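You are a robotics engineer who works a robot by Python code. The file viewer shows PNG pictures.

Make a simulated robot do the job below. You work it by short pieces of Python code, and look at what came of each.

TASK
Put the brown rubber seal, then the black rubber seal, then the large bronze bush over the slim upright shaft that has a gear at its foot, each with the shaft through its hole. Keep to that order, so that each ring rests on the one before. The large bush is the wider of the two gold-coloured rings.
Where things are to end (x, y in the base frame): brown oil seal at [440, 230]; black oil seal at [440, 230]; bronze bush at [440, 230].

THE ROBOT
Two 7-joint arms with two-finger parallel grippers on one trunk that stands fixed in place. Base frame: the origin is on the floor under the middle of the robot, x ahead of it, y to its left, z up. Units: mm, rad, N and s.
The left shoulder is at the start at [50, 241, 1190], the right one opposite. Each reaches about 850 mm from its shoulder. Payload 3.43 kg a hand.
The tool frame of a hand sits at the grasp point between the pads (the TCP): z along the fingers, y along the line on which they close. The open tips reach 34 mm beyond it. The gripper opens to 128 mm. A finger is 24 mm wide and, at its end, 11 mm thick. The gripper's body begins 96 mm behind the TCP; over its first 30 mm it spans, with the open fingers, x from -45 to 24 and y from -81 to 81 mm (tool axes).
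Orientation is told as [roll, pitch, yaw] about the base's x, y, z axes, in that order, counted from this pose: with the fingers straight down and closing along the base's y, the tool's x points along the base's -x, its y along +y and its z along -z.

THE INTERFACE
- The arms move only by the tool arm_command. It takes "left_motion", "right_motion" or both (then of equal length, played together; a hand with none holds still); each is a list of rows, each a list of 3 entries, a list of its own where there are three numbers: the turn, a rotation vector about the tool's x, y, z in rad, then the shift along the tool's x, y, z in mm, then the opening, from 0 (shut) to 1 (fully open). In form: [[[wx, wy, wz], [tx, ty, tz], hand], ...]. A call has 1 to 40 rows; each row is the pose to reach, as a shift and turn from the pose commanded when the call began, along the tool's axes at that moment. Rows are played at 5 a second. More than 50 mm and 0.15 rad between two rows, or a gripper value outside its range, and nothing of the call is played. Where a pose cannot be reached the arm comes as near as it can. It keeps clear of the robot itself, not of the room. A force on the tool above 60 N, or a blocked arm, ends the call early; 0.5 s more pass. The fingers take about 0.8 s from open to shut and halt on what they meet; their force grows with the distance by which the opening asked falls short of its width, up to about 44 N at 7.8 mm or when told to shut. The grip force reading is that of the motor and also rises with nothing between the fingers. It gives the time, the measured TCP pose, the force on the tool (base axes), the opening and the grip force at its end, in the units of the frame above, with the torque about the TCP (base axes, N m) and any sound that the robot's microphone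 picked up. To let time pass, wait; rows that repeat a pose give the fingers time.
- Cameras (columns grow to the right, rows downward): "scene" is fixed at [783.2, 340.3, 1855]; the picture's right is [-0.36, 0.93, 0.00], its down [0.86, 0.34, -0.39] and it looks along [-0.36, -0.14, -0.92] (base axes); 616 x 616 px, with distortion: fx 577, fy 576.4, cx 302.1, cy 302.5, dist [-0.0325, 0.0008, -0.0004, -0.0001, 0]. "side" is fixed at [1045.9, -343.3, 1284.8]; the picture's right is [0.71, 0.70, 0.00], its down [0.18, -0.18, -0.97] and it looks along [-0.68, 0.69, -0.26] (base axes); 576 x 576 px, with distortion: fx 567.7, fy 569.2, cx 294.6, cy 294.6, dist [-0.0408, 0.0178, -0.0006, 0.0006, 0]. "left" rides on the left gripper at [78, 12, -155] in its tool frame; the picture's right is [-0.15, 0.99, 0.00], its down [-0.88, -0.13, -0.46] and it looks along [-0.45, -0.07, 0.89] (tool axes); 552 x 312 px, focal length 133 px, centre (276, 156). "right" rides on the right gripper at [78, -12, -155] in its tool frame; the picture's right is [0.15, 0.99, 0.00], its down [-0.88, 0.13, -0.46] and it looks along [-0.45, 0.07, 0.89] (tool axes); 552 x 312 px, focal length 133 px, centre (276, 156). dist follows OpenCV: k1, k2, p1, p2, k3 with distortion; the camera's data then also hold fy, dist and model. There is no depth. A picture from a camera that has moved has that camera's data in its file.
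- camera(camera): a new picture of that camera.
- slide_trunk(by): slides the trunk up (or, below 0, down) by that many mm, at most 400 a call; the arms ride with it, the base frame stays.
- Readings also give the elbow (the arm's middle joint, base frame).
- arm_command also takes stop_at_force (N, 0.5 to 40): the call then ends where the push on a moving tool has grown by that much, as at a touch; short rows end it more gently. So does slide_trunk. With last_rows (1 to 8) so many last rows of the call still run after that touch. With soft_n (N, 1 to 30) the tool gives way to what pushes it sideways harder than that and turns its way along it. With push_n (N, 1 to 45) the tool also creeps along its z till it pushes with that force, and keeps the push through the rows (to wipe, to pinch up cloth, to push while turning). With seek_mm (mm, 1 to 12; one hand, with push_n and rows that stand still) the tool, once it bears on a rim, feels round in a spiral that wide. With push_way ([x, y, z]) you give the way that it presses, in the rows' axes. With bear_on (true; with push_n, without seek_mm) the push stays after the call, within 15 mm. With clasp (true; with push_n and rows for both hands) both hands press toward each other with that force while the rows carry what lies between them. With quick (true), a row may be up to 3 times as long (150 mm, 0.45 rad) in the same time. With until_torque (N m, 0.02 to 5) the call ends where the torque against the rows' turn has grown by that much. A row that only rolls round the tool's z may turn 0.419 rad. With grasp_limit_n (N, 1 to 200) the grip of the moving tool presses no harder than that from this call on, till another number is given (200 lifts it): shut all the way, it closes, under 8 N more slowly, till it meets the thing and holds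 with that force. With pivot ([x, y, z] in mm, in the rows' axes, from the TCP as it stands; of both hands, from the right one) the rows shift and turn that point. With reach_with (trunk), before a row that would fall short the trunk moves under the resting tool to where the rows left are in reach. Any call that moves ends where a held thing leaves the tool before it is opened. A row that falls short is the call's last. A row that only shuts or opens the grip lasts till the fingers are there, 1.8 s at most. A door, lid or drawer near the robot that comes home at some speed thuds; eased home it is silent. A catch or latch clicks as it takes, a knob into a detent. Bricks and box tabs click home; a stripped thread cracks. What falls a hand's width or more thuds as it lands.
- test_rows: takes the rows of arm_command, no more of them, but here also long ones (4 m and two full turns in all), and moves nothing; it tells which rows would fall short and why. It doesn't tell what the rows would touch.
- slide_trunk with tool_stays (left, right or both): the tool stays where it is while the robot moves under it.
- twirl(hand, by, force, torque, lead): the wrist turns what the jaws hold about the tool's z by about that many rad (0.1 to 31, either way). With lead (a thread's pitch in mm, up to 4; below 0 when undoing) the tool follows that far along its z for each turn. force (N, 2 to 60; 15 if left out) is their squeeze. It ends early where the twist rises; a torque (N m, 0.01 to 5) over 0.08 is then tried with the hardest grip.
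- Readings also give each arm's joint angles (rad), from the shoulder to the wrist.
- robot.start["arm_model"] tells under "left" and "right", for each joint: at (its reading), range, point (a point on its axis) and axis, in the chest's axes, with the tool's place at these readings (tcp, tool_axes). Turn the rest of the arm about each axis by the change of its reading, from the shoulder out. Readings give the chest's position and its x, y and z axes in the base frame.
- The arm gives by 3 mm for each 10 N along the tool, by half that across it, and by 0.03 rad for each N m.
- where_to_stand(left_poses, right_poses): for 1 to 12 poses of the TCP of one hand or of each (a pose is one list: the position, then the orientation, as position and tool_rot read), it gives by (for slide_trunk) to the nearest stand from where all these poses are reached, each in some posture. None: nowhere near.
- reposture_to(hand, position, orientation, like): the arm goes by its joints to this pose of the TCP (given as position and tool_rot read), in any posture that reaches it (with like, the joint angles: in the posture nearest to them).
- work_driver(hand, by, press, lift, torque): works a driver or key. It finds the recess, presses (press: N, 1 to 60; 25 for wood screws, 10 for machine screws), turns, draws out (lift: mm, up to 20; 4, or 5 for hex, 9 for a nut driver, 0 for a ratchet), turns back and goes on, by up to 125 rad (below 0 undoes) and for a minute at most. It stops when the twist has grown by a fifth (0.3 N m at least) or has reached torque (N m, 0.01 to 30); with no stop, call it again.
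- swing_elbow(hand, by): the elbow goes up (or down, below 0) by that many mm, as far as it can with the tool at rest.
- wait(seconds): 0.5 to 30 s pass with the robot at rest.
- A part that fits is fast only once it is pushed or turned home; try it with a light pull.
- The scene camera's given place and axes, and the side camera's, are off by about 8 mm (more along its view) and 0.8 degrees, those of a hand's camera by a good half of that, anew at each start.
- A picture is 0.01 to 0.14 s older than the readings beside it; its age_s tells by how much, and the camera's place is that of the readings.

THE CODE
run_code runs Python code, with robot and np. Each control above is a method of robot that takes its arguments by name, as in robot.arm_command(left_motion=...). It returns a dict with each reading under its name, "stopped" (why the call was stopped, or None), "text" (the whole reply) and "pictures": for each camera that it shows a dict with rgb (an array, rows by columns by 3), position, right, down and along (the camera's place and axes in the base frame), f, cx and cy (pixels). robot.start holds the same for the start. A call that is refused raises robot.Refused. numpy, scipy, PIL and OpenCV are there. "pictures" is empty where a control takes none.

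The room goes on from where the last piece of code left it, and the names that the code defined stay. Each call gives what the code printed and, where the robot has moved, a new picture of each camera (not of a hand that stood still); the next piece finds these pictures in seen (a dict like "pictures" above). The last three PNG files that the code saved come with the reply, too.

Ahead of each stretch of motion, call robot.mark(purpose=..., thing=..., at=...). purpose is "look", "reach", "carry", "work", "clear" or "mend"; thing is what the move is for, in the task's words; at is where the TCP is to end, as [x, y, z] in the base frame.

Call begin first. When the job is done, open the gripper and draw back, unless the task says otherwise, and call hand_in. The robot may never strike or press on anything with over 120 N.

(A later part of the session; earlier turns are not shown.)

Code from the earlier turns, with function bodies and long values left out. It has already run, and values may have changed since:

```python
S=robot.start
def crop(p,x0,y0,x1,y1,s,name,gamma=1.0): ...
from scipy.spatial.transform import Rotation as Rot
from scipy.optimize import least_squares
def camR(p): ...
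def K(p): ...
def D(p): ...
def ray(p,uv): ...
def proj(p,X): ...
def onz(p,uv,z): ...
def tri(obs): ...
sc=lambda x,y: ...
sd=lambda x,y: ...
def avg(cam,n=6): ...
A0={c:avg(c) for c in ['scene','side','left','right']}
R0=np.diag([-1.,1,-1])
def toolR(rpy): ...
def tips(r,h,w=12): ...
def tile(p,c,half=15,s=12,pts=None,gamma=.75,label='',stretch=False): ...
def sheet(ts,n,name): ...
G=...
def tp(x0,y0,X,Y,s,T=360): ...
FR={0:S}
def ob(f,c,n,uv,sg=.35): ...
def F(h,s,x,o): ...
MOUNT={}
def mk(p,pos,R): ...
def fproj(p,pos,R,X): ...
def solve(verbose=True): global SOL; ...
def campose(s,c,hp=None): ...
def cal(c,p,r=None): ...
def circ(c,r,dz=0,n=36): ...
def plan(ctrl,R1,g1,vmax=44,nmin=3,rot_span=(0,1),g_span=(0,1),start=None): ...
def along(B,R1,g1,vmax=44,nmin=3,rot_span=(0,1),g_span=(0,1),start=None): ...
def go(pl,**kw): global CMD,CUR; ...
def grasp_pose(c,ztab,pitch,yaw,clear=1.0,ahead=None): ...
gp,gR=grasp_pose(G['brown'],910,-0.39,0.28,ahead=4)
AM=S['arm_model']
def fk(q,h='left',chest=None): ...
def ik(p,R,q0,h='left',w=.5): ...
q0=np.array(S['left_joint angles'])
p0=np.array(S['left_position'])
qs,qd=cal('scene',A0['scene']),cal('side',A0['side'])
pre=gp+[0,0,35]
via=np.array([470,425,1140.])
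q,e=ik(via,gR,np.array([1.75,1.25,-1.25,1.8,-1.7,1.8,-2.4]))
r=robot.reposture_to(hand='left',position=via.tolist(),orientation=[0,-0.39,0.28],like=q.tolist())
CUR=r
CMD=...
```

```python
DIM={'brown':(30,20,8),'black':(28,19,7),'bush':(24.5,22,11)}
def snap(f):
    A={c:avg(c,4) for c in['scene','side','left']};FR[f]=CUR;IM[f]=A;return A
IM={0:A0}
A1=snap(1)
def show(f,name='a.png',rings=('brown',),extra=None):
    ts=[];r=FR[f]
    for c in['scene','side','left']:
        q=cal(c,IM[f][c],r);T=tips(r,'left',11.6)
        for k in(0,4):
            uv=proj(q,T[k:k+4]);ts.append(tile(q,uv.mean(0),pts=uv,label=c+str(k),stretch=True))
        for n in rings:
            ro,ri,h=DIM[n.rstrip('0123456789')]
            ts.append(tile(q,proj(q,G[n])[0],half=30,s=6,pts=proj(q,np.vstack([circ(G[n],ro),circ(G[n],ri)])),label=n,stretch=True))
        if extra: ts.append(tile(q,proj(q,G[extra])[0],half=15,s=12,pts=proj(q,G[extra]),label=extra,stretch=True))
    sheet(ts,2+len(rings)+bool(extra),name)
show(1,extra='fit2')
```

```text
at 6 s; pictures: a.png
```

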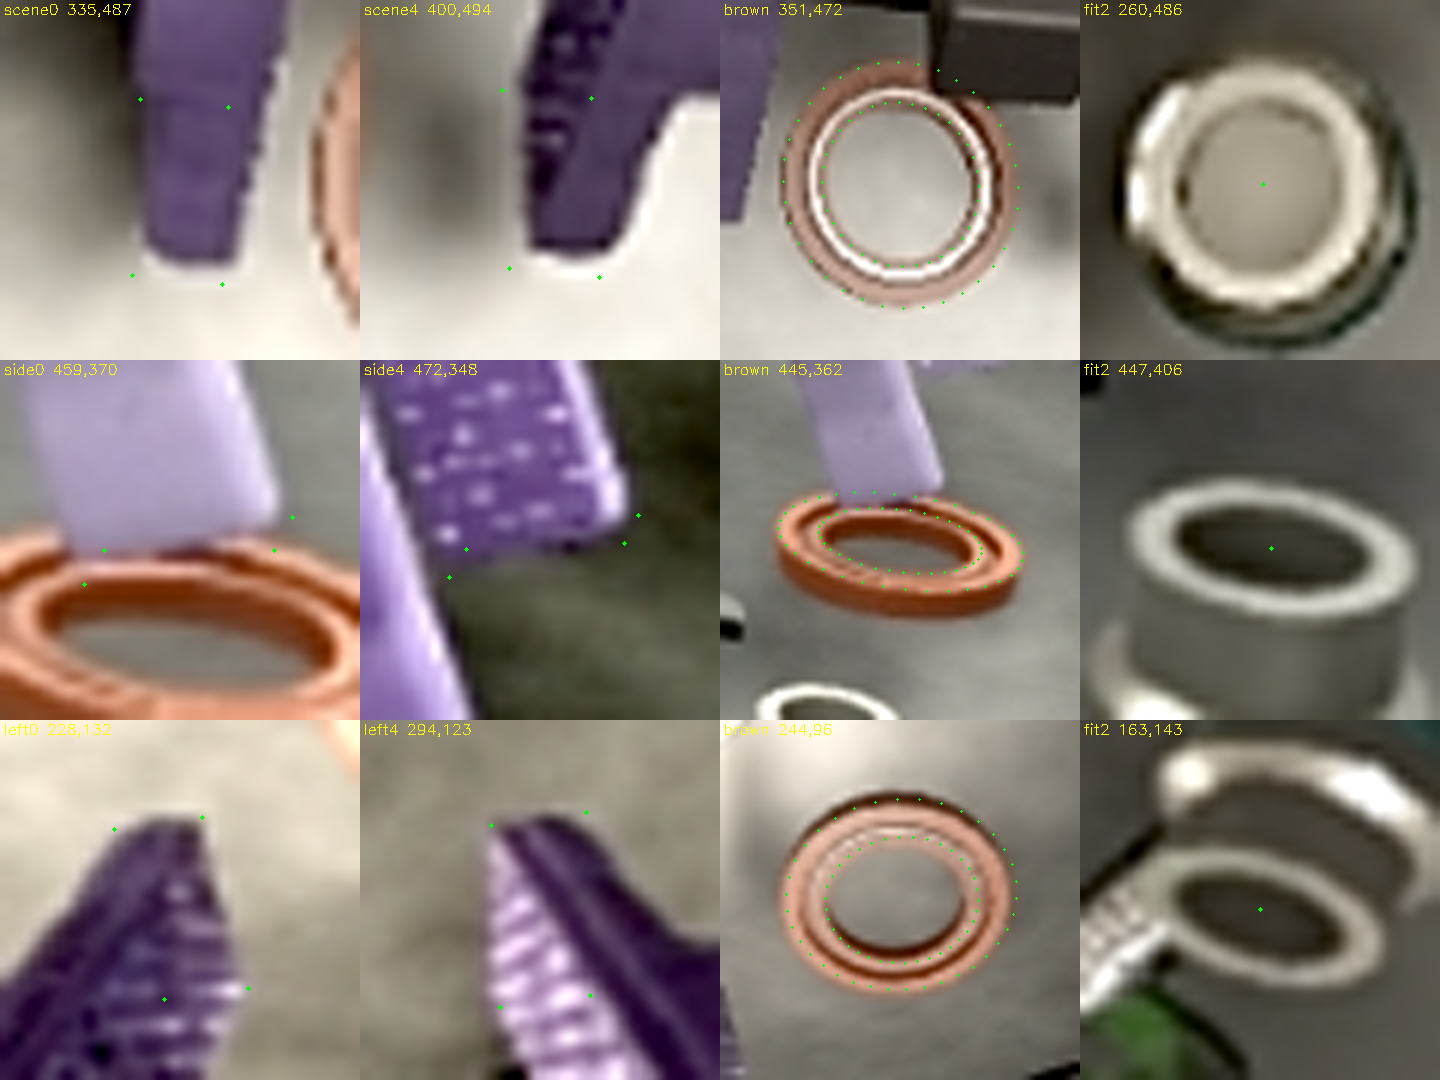

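```python
for c,n,a in [('scene',F('left',-1,-1,0),(335,487,237,265)),('scene',F('left',-1,-1,1),(335,487,146,258)),('scene',F('left',1,-1,0),(400,494,529,250)),('scene',F('left',1,-1,1),(400,494,617,257)),
 ('side',F('left',-1,1,1),(459,370,69,567)),('side',F('left',-1,-1,0),(459,370,281,502)),('side',F('left',1,-1,0),(472,348,612,530)),('side',F('left',1,1,0),(472,348,440,562)),
 ('left',F('left',-1,1,0),(228,132,200,818)),('left',F('left',-1,-1,0),(228,132,244,988)),('left',F('left',1,1,0),(294,123,490,826)),('left',F('left',1,-1,0),(294,123,494,1007))]:
    ob(1,c,n,tp(*a,12),.45 if not n[4] else .6)
q=cal('left',A1['left'],FR[1])
ob(1,'left','brown',proj(q,G['brown'])[0]+np.array([-5.5,3])/6,.3);ob(1,'left','fit2',tp(163,143,1262,918,12),.4)
solve()
show(1,rings=('brown','black'))
```

```text
res 0 side ('F', 'right', 1, -1, 0) [-0.93 -0.22]
cost 28.1269061030461 146
scene [-0.1  -4.21  6.7   4.91 10.19 -2.31] [2.27 2.18 1.01 2.49 2.68 1.1 ]
side [-1.37  2.78  2.89  0.37 -4.05  0.7 ] [1.58 1.81 1.04 2.14 1.79 1.24]
left [ 0.85  2.74  8.96 -3.75  2.98  2.28] [0.56 0.66 0.75 2.88 2.29 1.91]
right [ 0.65 -2.32  3.94  4.13 -6.27 -3.21] [0.8  0.82 1.1  3.21 2.81 2.67]
geo [-0.42 -0.43  0.14 -0.28 -0.49]
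black [630.08 146.47 915.63] [0.69 0.62 0.88]
brown [681.89 419.69 917.79] [0.6  0.55 0.84]
bush [510.76  94.43 920.64] [0.73 0.61 0.9 ]
fit1 [628.33  48.19 944.59] [0.71 0.61 0.87]
fit2 [740.73 269.78 944.91] [0.61 0.57 0.81]
oring [137.52 543.01 938.27] [1.33 1.23 1.66]
snapA [374.33 637.7  913.24] [1.46 1.72 3.44]
snapB [391.88 647.59 912.37] [1.43 1.74 3.43]
top [ 438.92  231.9  1010.46] [0.59 0.53 0.84]
at 6 s; pictures: a.png
```

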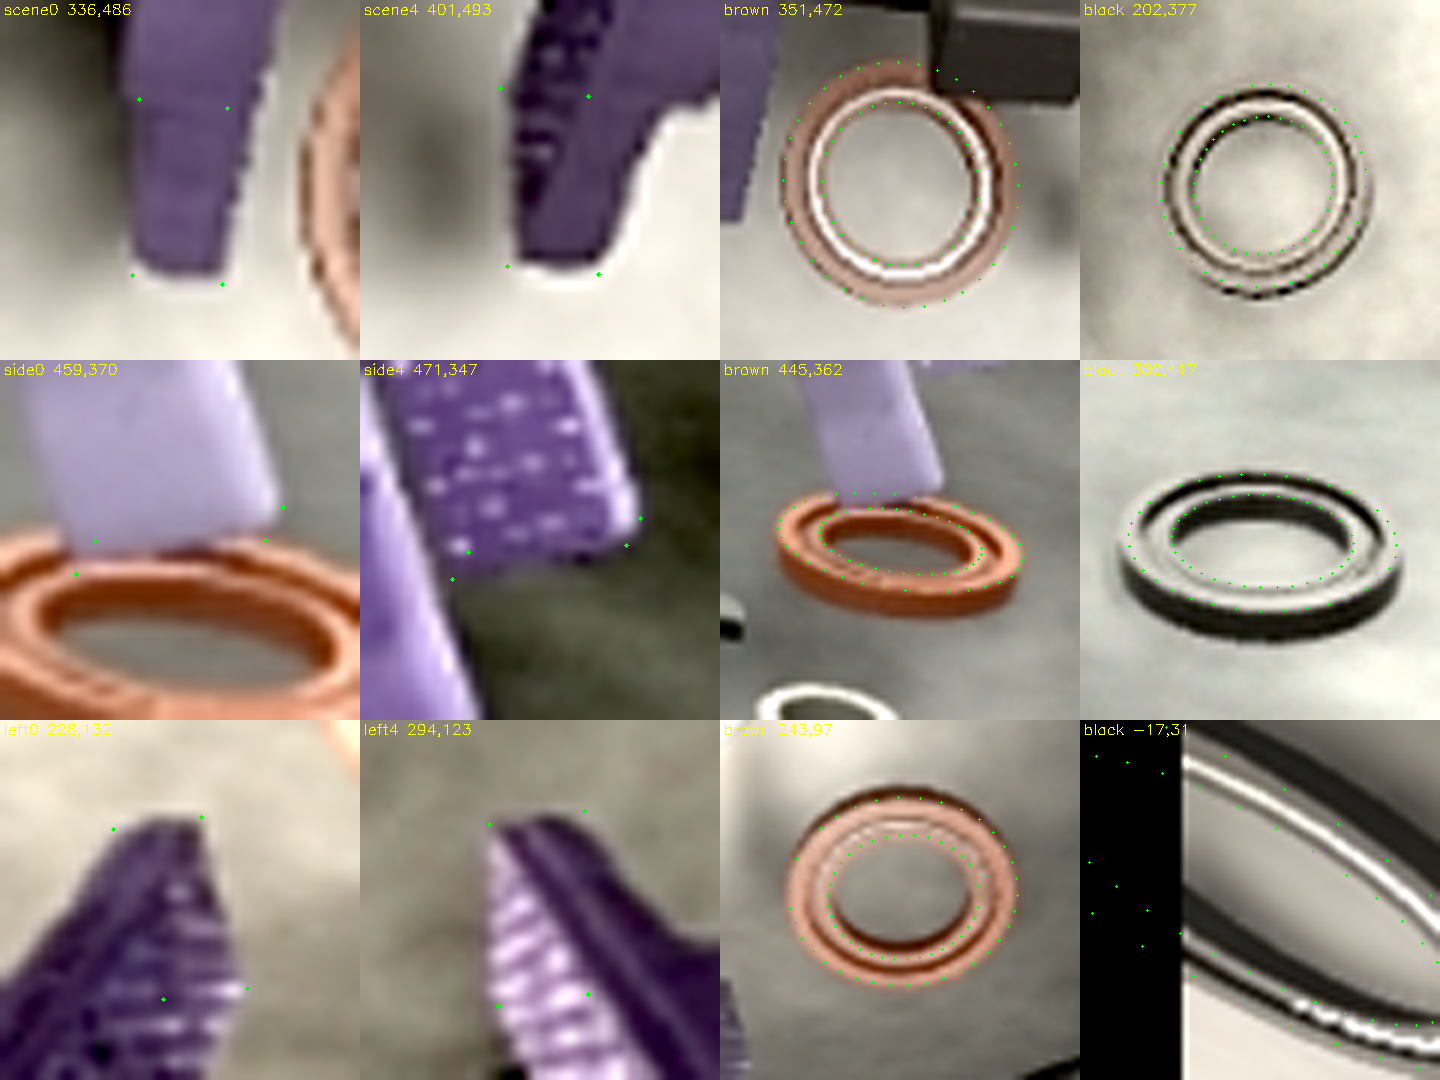

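```python
gp,gR=grasp_pose(G['brown'],909.7,-0.39,0.28,clear=1.0,ahead=3.5)
bias=np.array([-0.2,0.6,0.7])
robot.mark(purpose='reach',thing='brown rubber seal',at=gp.round(1).tolist())
r=go(plan([gp+bias],gR,86/128,nmin=5),stop_at_force=6)
if not r['stopped']:
    r=go(dict(rows=[[[0,0,0],[0,0,0],0.]],end=[CMD[0],CMD[1],0.]),grasp_limit_n=20)
A2=snap(2);show(2)
```

```text
t: 8.1
left_position: [676.4, 418.1, 946.0]
left_tool_rot: [0.0, -0.392, 0.281]
left_wrist_force: [-0.2, -0.4, 0.0]
left_moment: [-0.01, 0.02, 0.01]
left_finger_gap: 86.2
left_grasp_force: 0.1
left_joint angles: [1.421, 0.733, -1.342, 0.953, -1.923, 1.264, -2.63]
left_elbow: [293.6, 435.1, 1152.9]
right_position: [372.0, -0.1, 1165.1]
right_tool_rot: [-0.001, 0.001, 0.0]
right_wrist_force: [0.4, 0.8, 0.4]
right_moment: [-0.01, 0.02, -0.04]
right_finger_gap: 128.1
right_grasp_force: 0.1
right_joint angles: [1.988, 0.206, -1.367, 1.588, -1.141, 1.833, -1.658]
right_elbow: [328.7, -281.1, 1317.4]
left joints allow a turn about the tool's z of: [0.349, -5.76]
trunk travel left (down, up): [-361.0, 40.0]
chest position: [-0.4, -0.9, 1187.7]
chest axes: [[1.0, 0.0, 0.0], [0.0, 1.0, 0.0], [0.0, 0.0, 1.0]]
aim [676.31 418.74 947.3 ]
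t: 10.2
left_position: [676.4, 418.0, 945.9]
left_tool_rot: [0.0, -0.392, 0.282]
left_wrist_force: [0.1, -1.0, -0.1]
left_mean force: [0.15, -0.15, 0.08]
left_moment: [0.03, -0.02, -0.02]
left_finger_gap: 58.8
left_grasp_force: 16.6
left_joint angles: [1.421, 0.733, -1.342, 0.953, -1.923, 1.264, -2.63]
left_elbow: [293.6, 435.1, 1152.9]
right_position: [372.1, -0.0, 1165.1]
right_tool_rot: [-0.001, 0.001, 0.0]
right_wrist_force: [-0.2, -0.8, 0.0]
right_mean force: [-0.12, -0.06, -0.19]
right_moment: [0.01, -0.02, -0.01]
right_finger_gap: 128.1
right_grasp_force: 0.1
right_joint angles: [1.988, 0.206, -1.367, 1.588, -1.141, 1.833, -1.658]
right_elbow: [328.7, -281.1, 1317.4]
left joints allow a turn about the tool's z of: [0.349, -5.76]
trunk travel left (down, up): [-361.0, 40.0]
chest position: [-0.4, -0.9, 1187.7]
chest axes: [[1.0, 0.0, 0.0], [0.0, 1.0, 0.0], [0.0, 0.0, 1.0]]
aim [676.31 418.74 947.3 ]
at 10 s; pictures: scene, left, side, a.png
```

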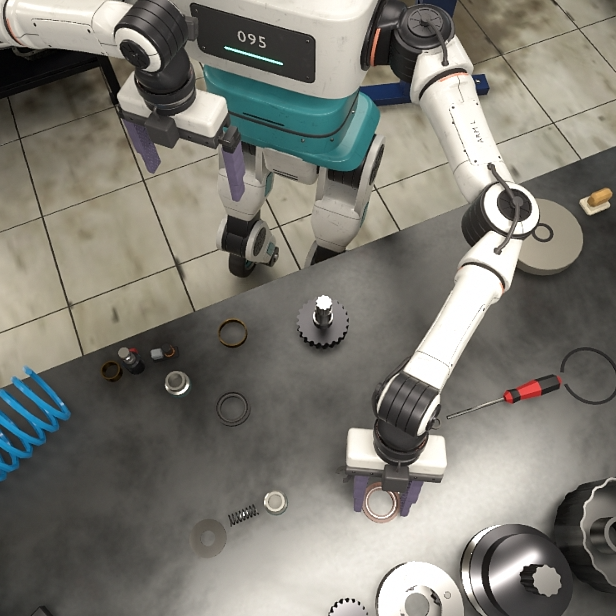

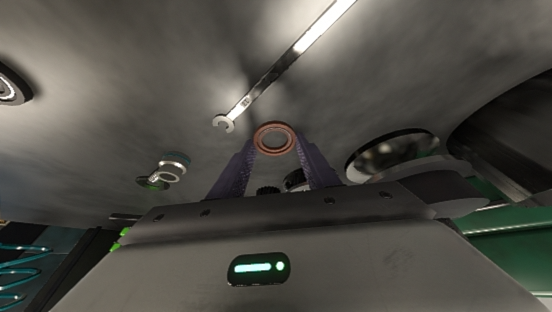

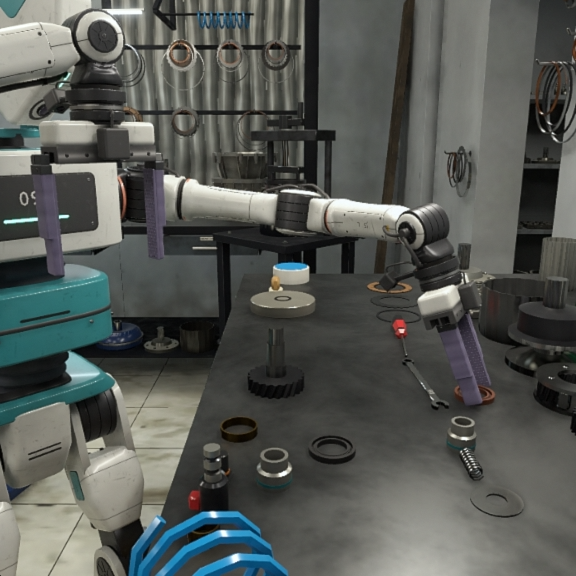

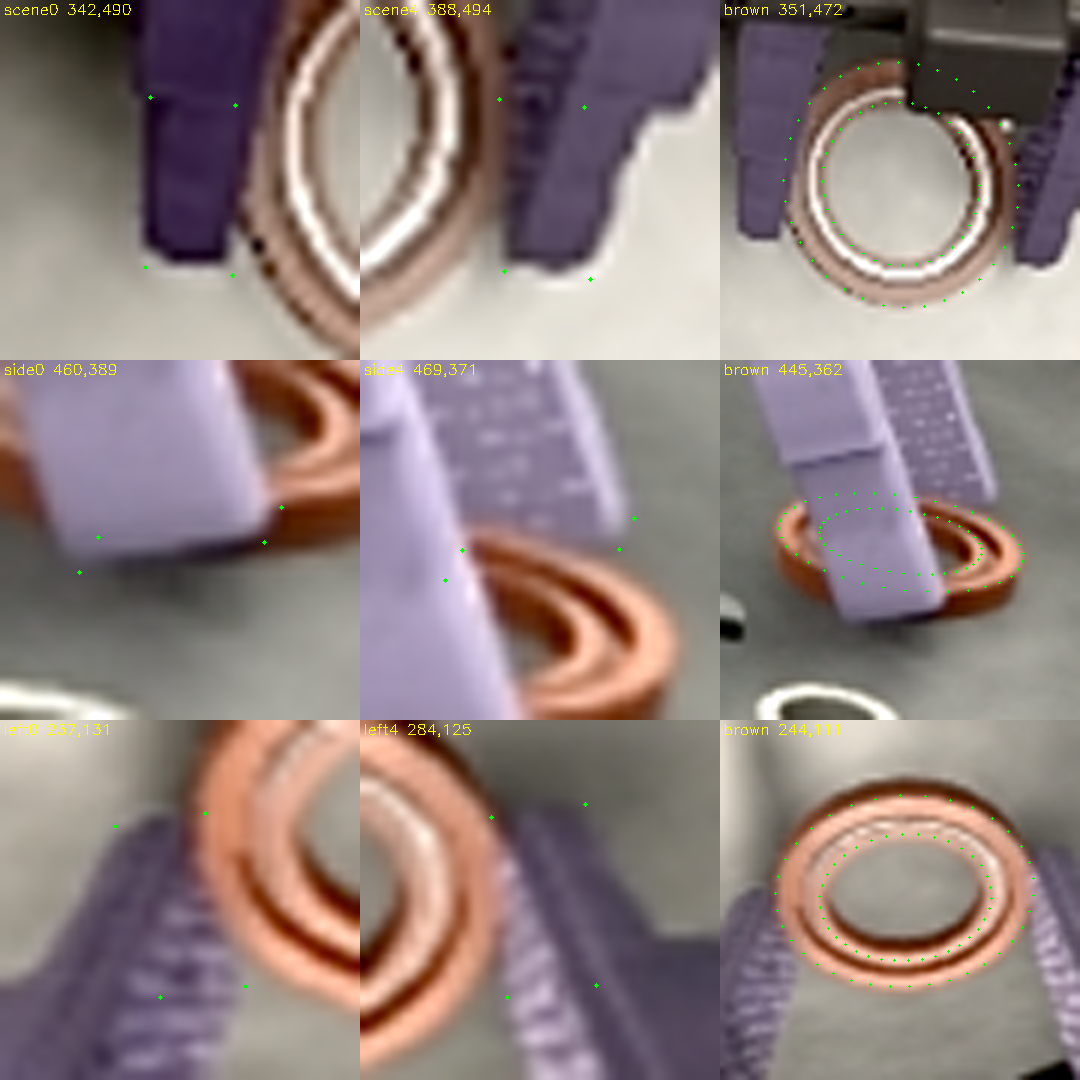

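```python
def pose(r): return np.array(r['left_position'],float),toolR(r['left_tool_rot'])
t,R=pose(CUR);OFF=R.T@(G['brown']-t);print(OFF)
pR=toolR([0,-0.39,0.1]);top=G['top'].copy();ZG=933.0
above=top+[0,0,8+12]-pR@OFF+[0,0.5,1.0]
final=np.array([top[0],top[1],ZG+8])-pR@OFF
pl=plan([CMD[0]+[-5,-3,110],above+[45,35,45],above],pR,0.,vmax=40,rot_span=(.15,.9));print(pl['way'])
tt=robot.test_rows(left_motion=pl['rows']+[[pl['rows'][-1][0],(CMD[1].T@(final-CMD[0])).tolist(),0]])['text'];print(tt)
def brief(r): print({k:r[k] for k in r if k in('t','stopped','left_position','left_tool_rot','left_wrist_force','left_mean force','left_finger_gap','left_grasp_force','left_joint angles','left_elbow','right_position') or 'sound' in k or 'hear' in k})
def go(pl,**kw):
    global CMD,CUR
    r=robot.arm_command(left_motion=pl['rows'],**kw);CUR=r;CMD=list(pl['end'])
    if r['stopped']: CMD[0],CMD[1]=pose(r)
    print('\n'.join(l for l in r['text'].split('\n') if not l.startswith(('right_','chest','trunk'))));print('aim',pl['end'][0]);return r
if 'would fall short' not in tt:
    robot.mark(purpose='carry',thing='brown rubber seal',at=final.round(1).tolist())
    go(pl)
    t,R=pose(CUR);G['brown3']=t+R@OFF;print(G['brown3'])
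    snap(3);show(3,rings=('brown3',),extra='top')
```

```text
[ 5.43  0.1  28.17]
[[ 675.92  418.48  952.58]
 [ 673.28  416.56  967.06]
 [ 665.28  410.53  987.49]
 [ 650.12  398.97 1009.52]
 [ 628.54  382.43 1029.8 ]
 [ 602.38  362.33 1046.85]
 [ 573.56  340.14 1060.15]
 [ 543.8   317.2  1069.54]
 [ 514.71  294.75 1074.97]
 [ 487.86  274.01 1076.47]
 [ 464.85  256.21 1074.21]
 [ 447.33  242.64 1068.89]
 [ 436.7   234.4  1062.62]
 [ 433.27  231.73 1059.58]]
every row is in reach
t: 13.4
left_position: [434.0, 231.9, 1058.7]
left_tool_rot: [-0.001, -0.389, 0.099]
left_wrist_force: [-0.4, -0.9, -0.3]
left_moment: [0.0, 0.05, 0.02]
left_finger_gap: 58.8
left_grasp_force: 16.4
left_joint angles: [1.581, 0.993, -1.253, 2.217, -1.749, 1.726, -1.869]
left_elbow: [231.6, 489.2, 1197.5]
left joints allow a turn about the tool's z of: [1.047, -4.887]
aim [ 433.27  231.73 1059.58]
[ 439.63  232.53 1030.57]
at 13 s; pictures: scene, left, side, a.png
```

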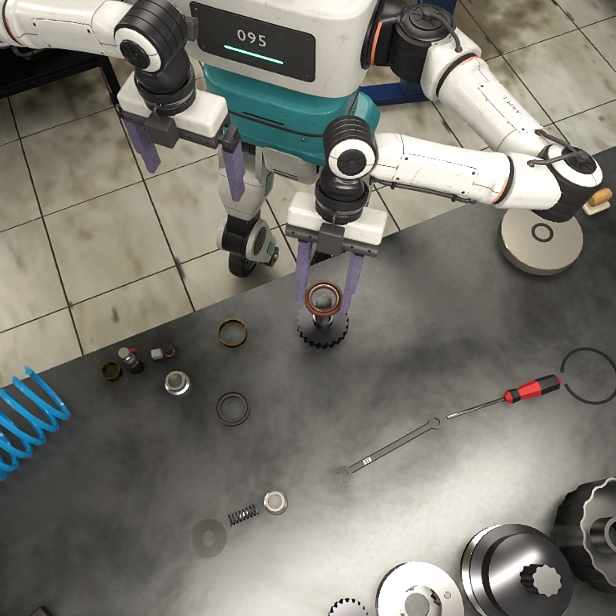

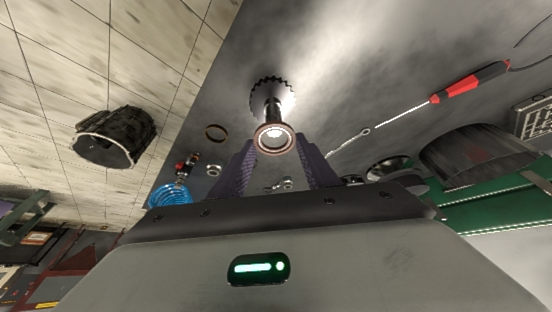

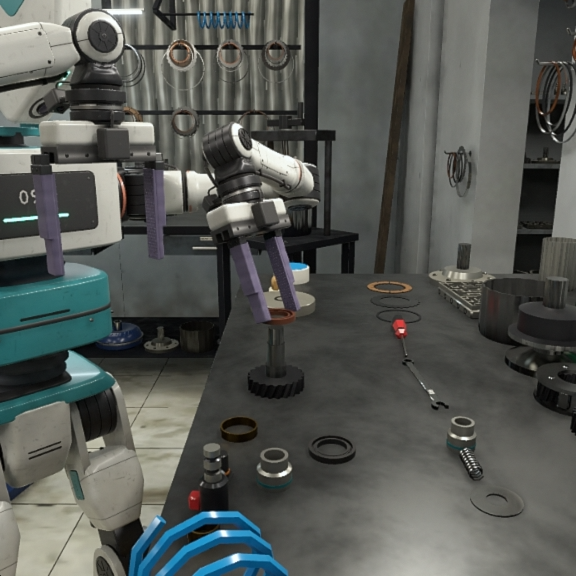

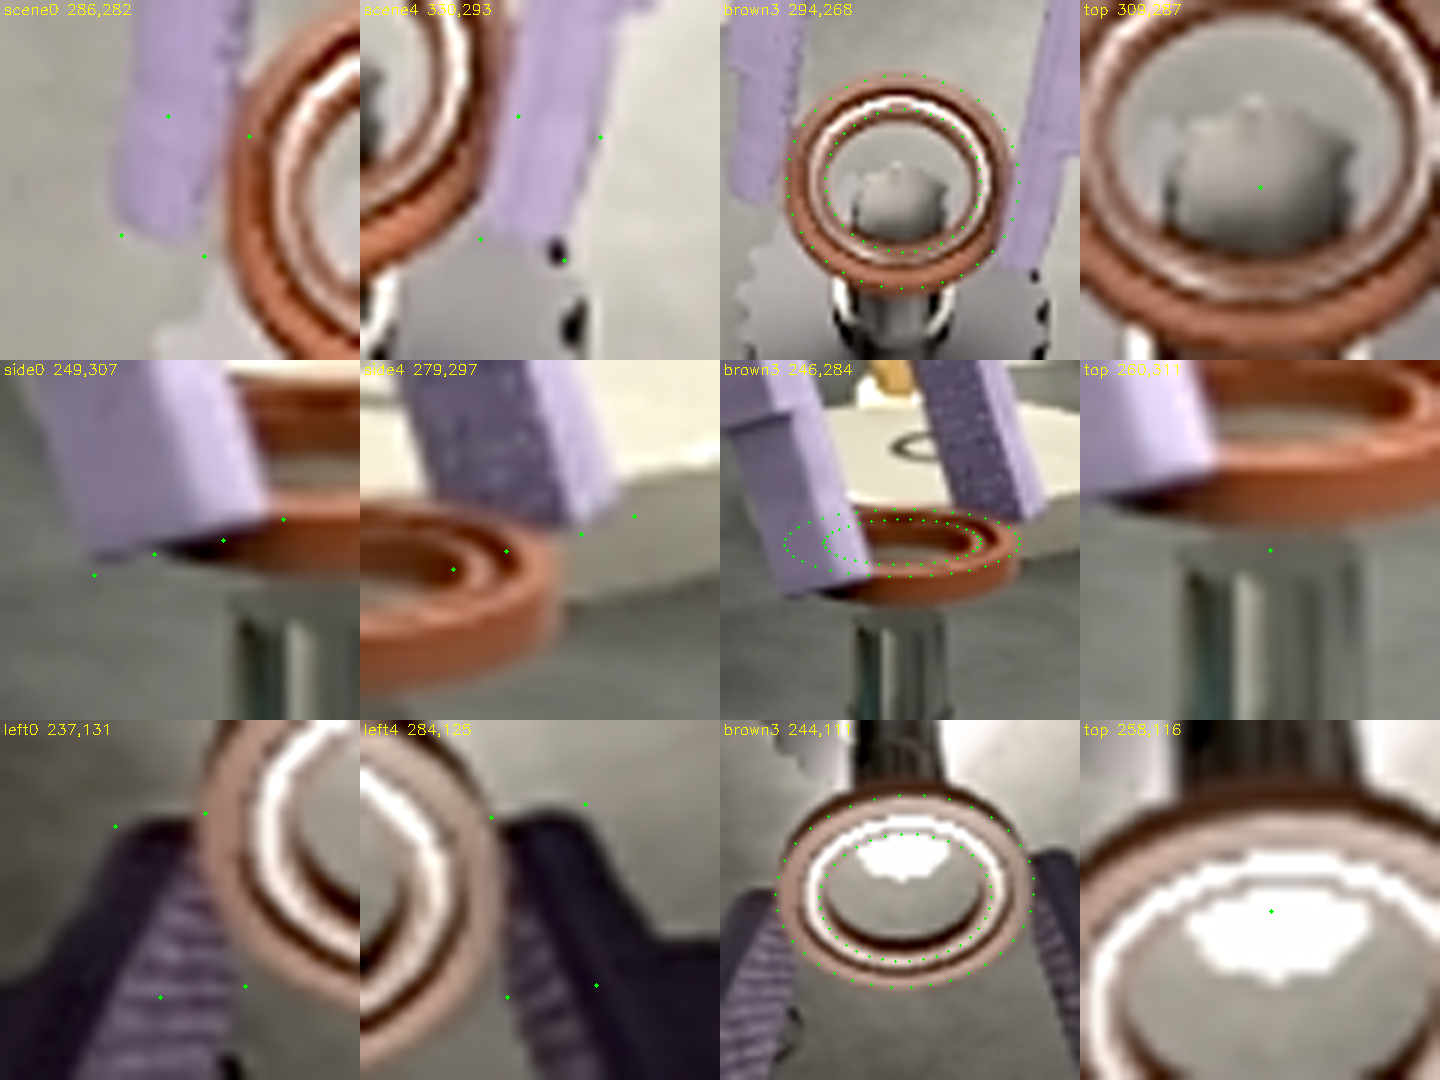

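```python
dz=(932.3+8)-G['brown3'][2]
r=go(plan([CMD[0]+[-0.2,0,dz]],pR,0.,vmax=14),stop_at_force=4)
t,R=pose(CUR);G['brown4']=t+R@OFF;print(G['brown4'])
snap(4);show(4,rings=('brown4',),extra='top')
```

```text
t: 16.8
left_position: [432.6, 231.9, 997.5]
left_tool_rot: [-0.001, -0.389, 0.099]
left_wrist_force: [-0.4, 0.3, 0.2]
left_moment: [0.0, 0.01, -0.03]
left_finger_gap: 58.8
left_grasp_force: 16.5
left_joint angles: [1.445, 1.026, -1.333, 2.264, -1.916, 1.613, -1.843]
left_elbow: [226.5, 498.6, 1172.9]
left joints allow a turn about the tool's z of: [1.222, -5.061]
stopped in row 7 (left hand): the force on the tool changed by as much as was asked; the commanded pose now lies on the row's line, as far along as the tool got
aim [433.07 231.73 969.31]
[438.23 232.53 969.37]
at 17 s; pictures: scene, left, side, a.png
```

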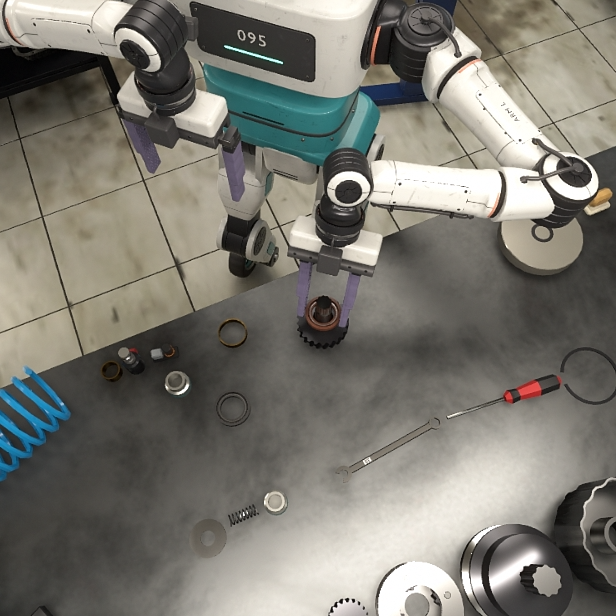

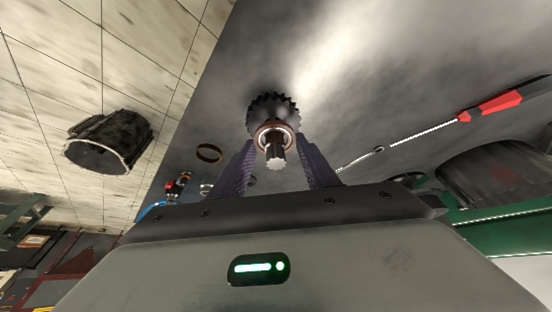

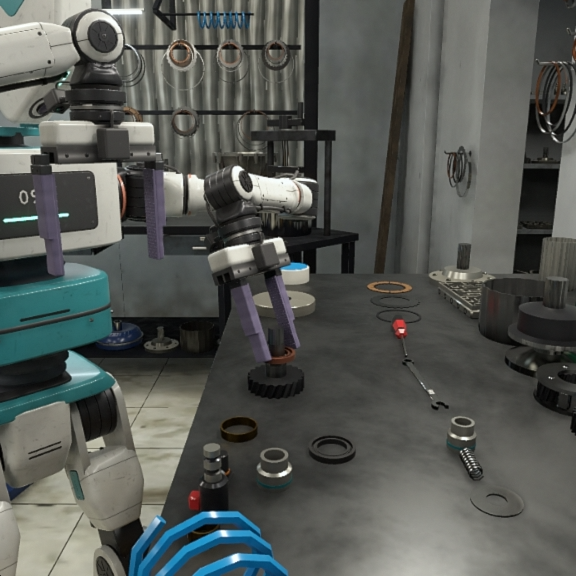

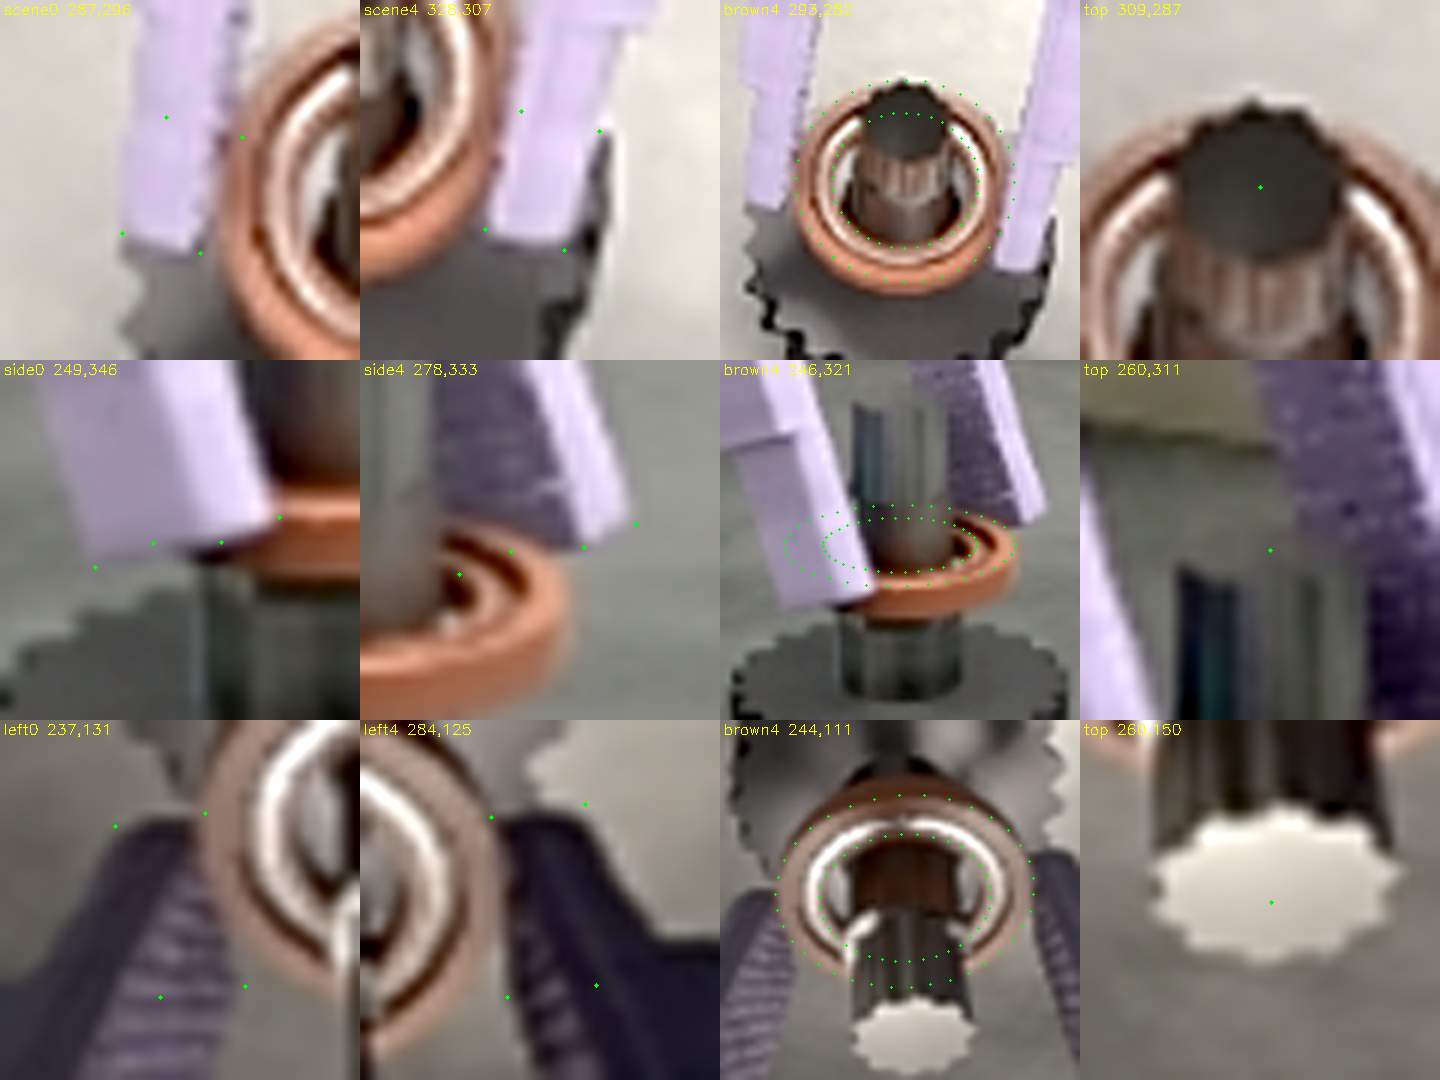

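```python
r=robot.camera(camera='left');print(r['text']);print({k:v for k,v in r['pictures']['left'].items() if k!='rgb'})
for f in range(5):
    p=IM[f]['left'];R=(MOUNT['left'][1].T@camR(p)).T;print(f,p['position']-R@MOUNT['left'][0],FR[f]['left_position'],Rot.from_matrix(R@R0).as_euler('xyz')*1000,FR[f]['left_tool_rot'])
ts=[tile(IM[4]['scene'],(323,314),30,8,stretch=True),tile(IM[4]['side'],(276,356),30,8,stretch=True),tile(IM[4]['left'],(274,138),30,8,stretch=True),
tile(IM[0]['scene'],(323,314),30,8,stretch=True),tile(IM[0]['side'],(276,356),30,8,stretch=True),tile(IM[3]['left'],(274,138),30,8,stretch=True)]
sheet(ts,3,'a.png')
qs,qd=cal('scene',A0['scene']),cal('side',A0['side'])
print(tri([(qs,proj(qs,G['brown4'])[0]+np.array([-3,6])/6),(qd,proj(qd,G['brown4'])[0]+np.array([2,8])/6)]))
for z in[933,945,950,955,960,985]:print(z,proj(qd,[top[0],top[1],z]))
```

```text
taken
{'position': array([ 301.6,  229.7, 1111.8]), 'right': array([0.04, 1.  , 0.06]), 'down': array([ 0.65, -0.07,  0.76]), 'along': array([ 0.76,  0.01, -0.65]), 'f': 133.2, 'cx': 276.0, 'cy': 156.0, 'age_s': 0.083}
0 [ 343.5  320.8 1256.8] [343.5, 320.8, 1256.8] [2. 0. 2.] [0.002, 0.0, 0.002]
1 [675.03 417.93 981.  ] [674.6, 418.0, 980.9] [   4.47 -388.45  280.9 ] [0.004, -0.39, 0.28]
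2 [676.22 417.55 946.18] [676.4, 418.0, 945.9] [   2.4  -392.74  283.17] [0.0, -0.392, 0.282]
3 [ 434.07  229.85 1061.29] [434.0, 231.9, 1058.7] [   2.81 -389.78  100.66] [-0.001, -0.389, 0.099]
4 [432.37 230.92 998.15] [432.6, 231.9, 997.5] [   2.84 -387.17  101.45] [-0.001, -0.389, 0.099]
(array([439.45, 232.14, 967.57]), array([0.06, 0.06]))
933 [[275.72 373.19]]
945 [[275.66 366.07]]
950 [[275.64 363.1 ]]
955 [[275.62 360.11]]
960 [[275.59 357.11]]
985 [[275.48 341.98]]
at 17 s; pictures: a.png
```

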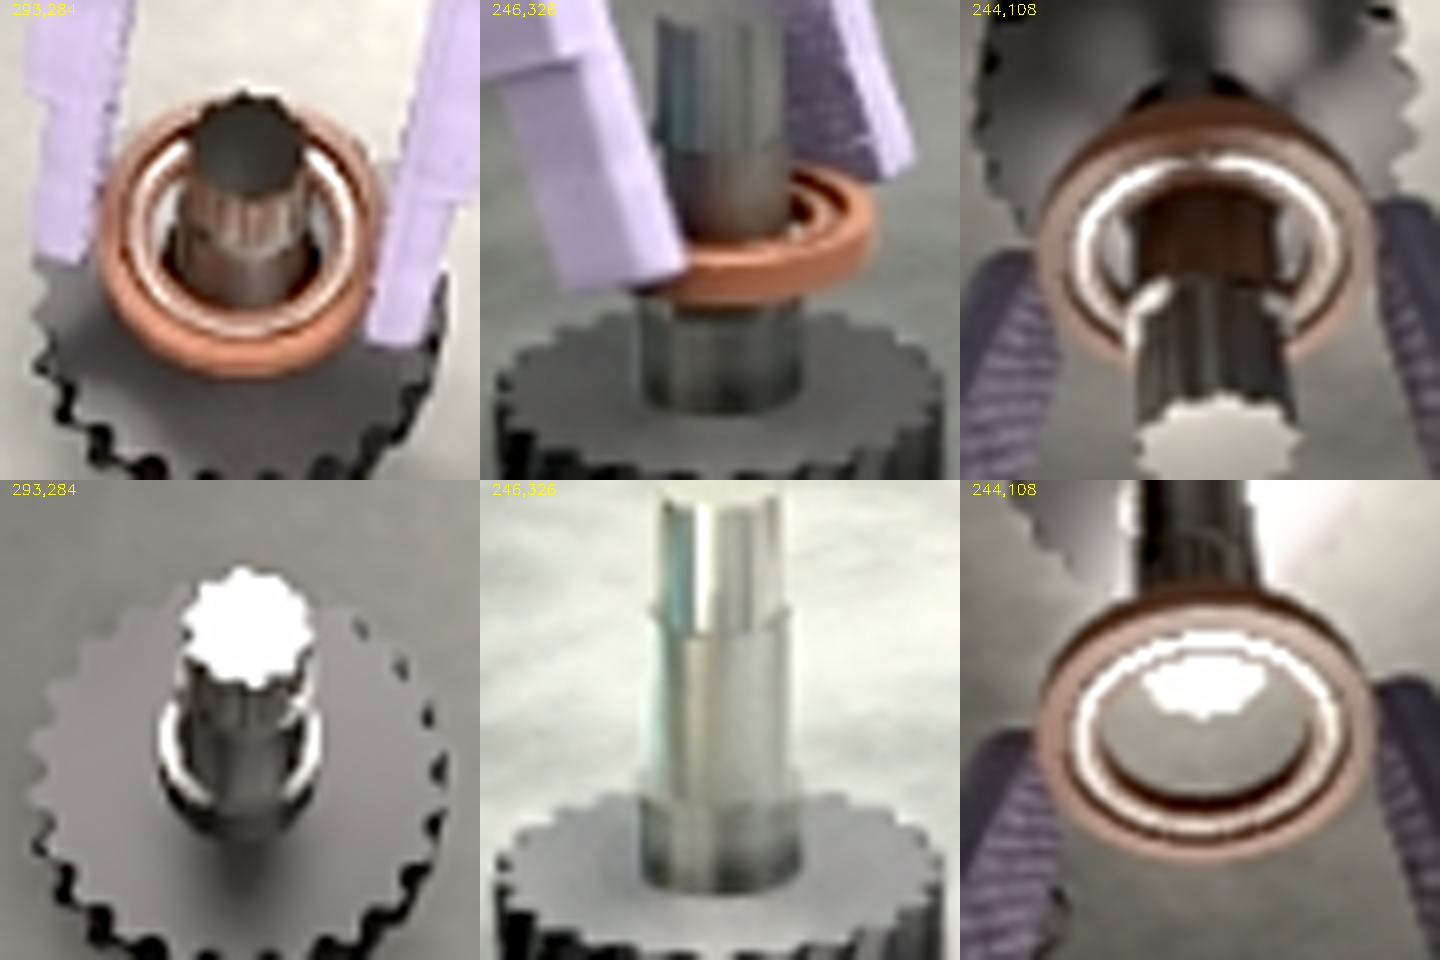

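```python
CMD=[np.array([433.13,231.73,997.5]),pR,0.]
r=go(plan([CMD[0]+[0,0,-28]],pR,0.,vmax=5),stop_at_force=6)
t,R=pose(CUR);G['brown5']=t+R@OFF;print(G['brown5'])
snap(5);show(5,rings=('brown5',),extra='top')
```

```text
t: 18.1
left_position: [432.6, 231.8, 997.4]
left_tool_rot: [-0.001, -0.389, 0.099]
left_wrist_force: [-0.4, 0.0, 0.0]
left_moment: [-0.01, 0.02, -0.05]
left_finger_gap: 58.8
left_grasp_force: 16.4
left_joint angles: [1.443, 1.025, -1.332, 2.265, -1.916, 1.614, -1.843]
left_elbow: [230.5, 492.9, 1173.6]
left joints allow a turn about the tool's z of: [1.222, -5.061]
stopped in row 4 (left hand): the force on the tool changed by as much as was asked; the commanded pose now lies on the row's line, as far along as the tool got
aim [433.13 231.73 969.5 ]
[438.23 232.43 969.27]
at 18 s; pictures: scene, side, a.png
```

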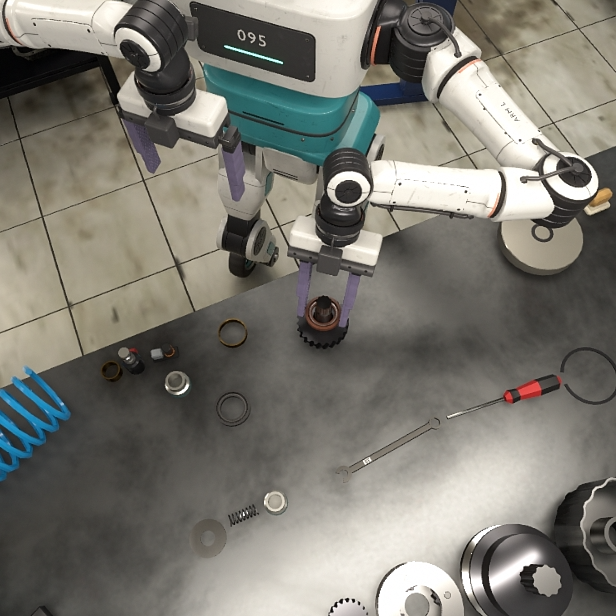

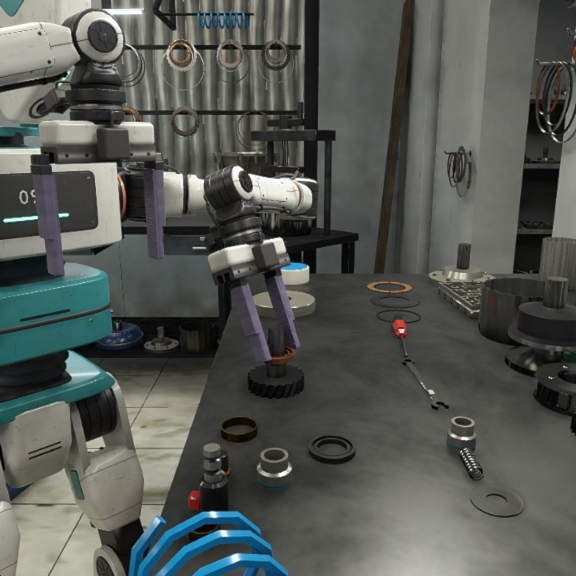

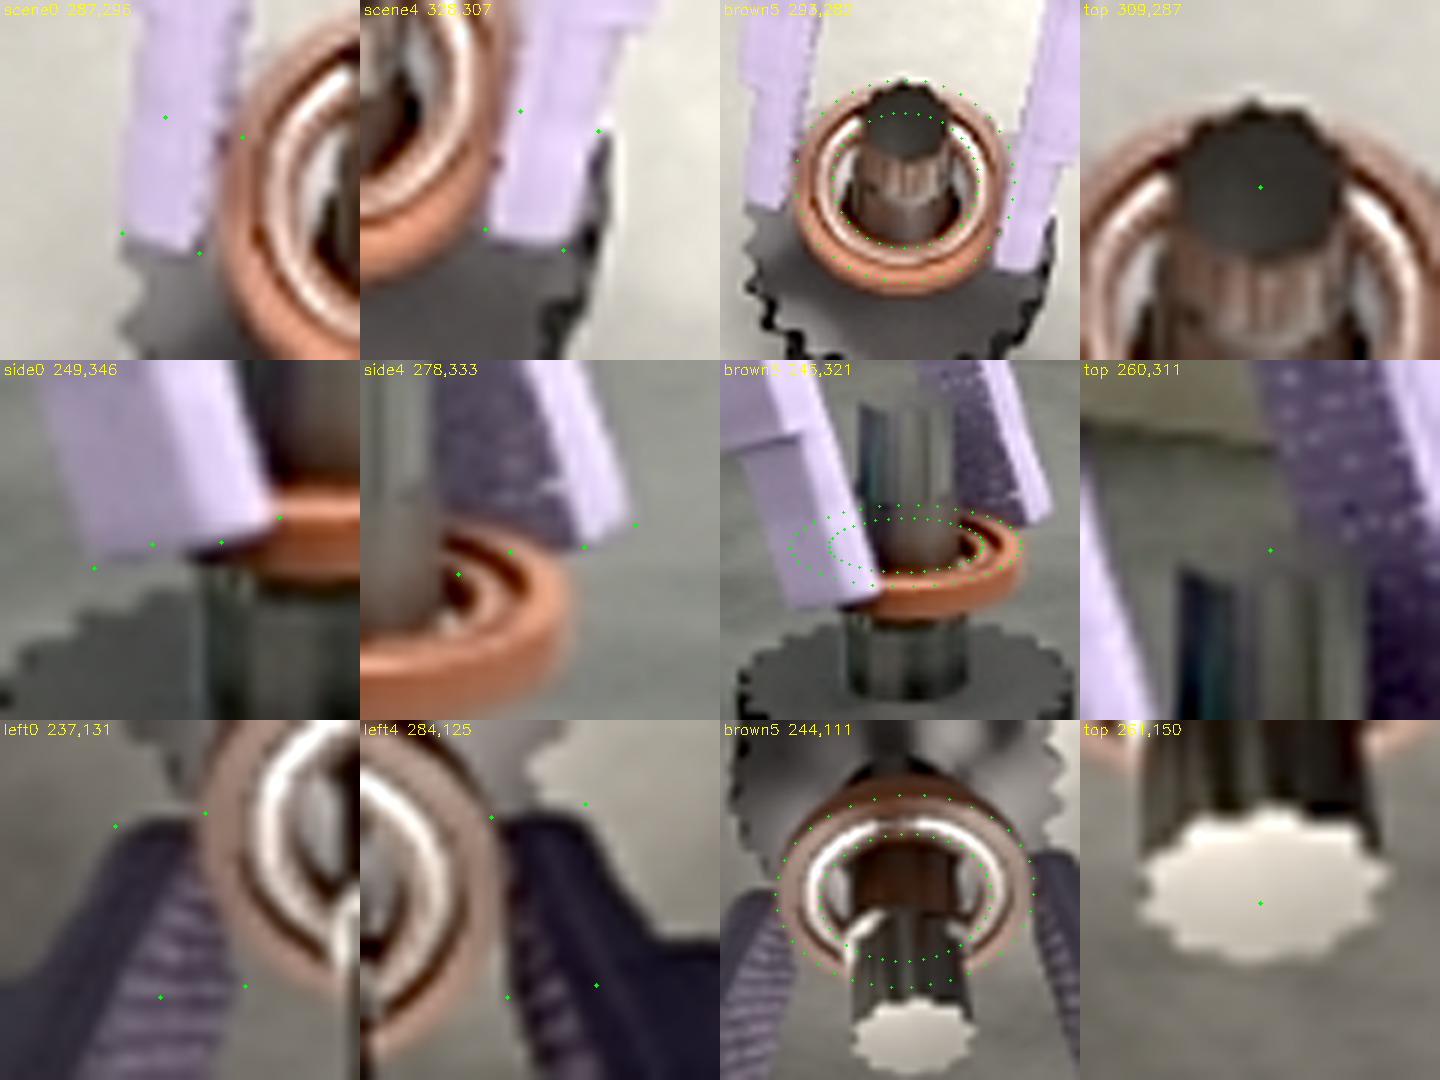

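```python
for f in(3,4,5): print({k:FR[f][k] for k in['chest position','right_position','right_wrist_force','right_moment','trunk travel left (down, up)']})
print(CUR.keys())
crop(IM[5]['side'],130,140,340,410,5,'a.png',.65)
crop(IM[5]['scene'],200,120,420,360,5,'b.png',.75)
ts=[]
for c,uv in[('scene',(323,320)),('side',(276,362)),('left',(274,130))]:
    for a,b in[(3,4),(4,5)]:
        A,B=IM[a][c]['rgb'],IM[b][c]['rgb'];d=np.clip(128+4*(B*A.mean()/B.mean()-A),0,255)
        ts.append(tile({'rgb':d},uv,45,5,gamma=1,label=f'{c}{a}{b}'))
sheet(ts[0::2]+ts[1::2],3,'c.png')
print(robot.test_rows(left_motion=plan([CMD[0]+[0,0,-28]],pR,0.,vmax=5)['rows'])['text'])
```

```text
{'chest position': [0.9, -0.3, 1189.6], 'right_position': [372.1, -0.1, 1165.0], 'right_wrist_force': [-0.2, -0.4, -0.8], 'right_moment': [0.05, -0.03, 0.0], 'trunk travel left (down, up)': [-361.0, 40.0]}
{'chest position': [0.8, -0.3, 1189.6], 'right_position': [372.0, -0.1, 1165.1], 'right_wrist_force': [0.7, 0.3, 0.2], 'right_moment': [0.02, 0.01, -0.01], 'trunk travel left (down, up)': [-362.0, 39.0]}
{'chest position': [0.9, -0.3, 1189.6], 'right_position': [372.0, -0.1, 1165.1], 'right_wrist_force': [-0.2, 0.1, 0.2], 'right_moment': [0.02, 0.01, 0.0], 'trunk travel left (down, up)': [-362.0, 39.0]}
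dict_keys(['stopped', 'text', 't', 'left_position', 'left_tool_rot', 'left_wrist_force', 'left_moment', 'left_finger_gap', 'left_grasp_force', 'left_joint angles', 'left_elbow', 'right_position', 'right_tool_rot', 'right_wrist_force', 'right_moment', 'right_finger_gap', 'right_grasp_force', 'right_joint angles', 'right_elbow', "left joints allow a turn about the tool's z of", 'trunk travel left (down, up)', 'chest position', 'chest axes', 'stopped in row 4 (left hand)', 'pictures'])
every row is in reach
at 18 s; pictures: scene, side, a.png, b.png, c.png
```

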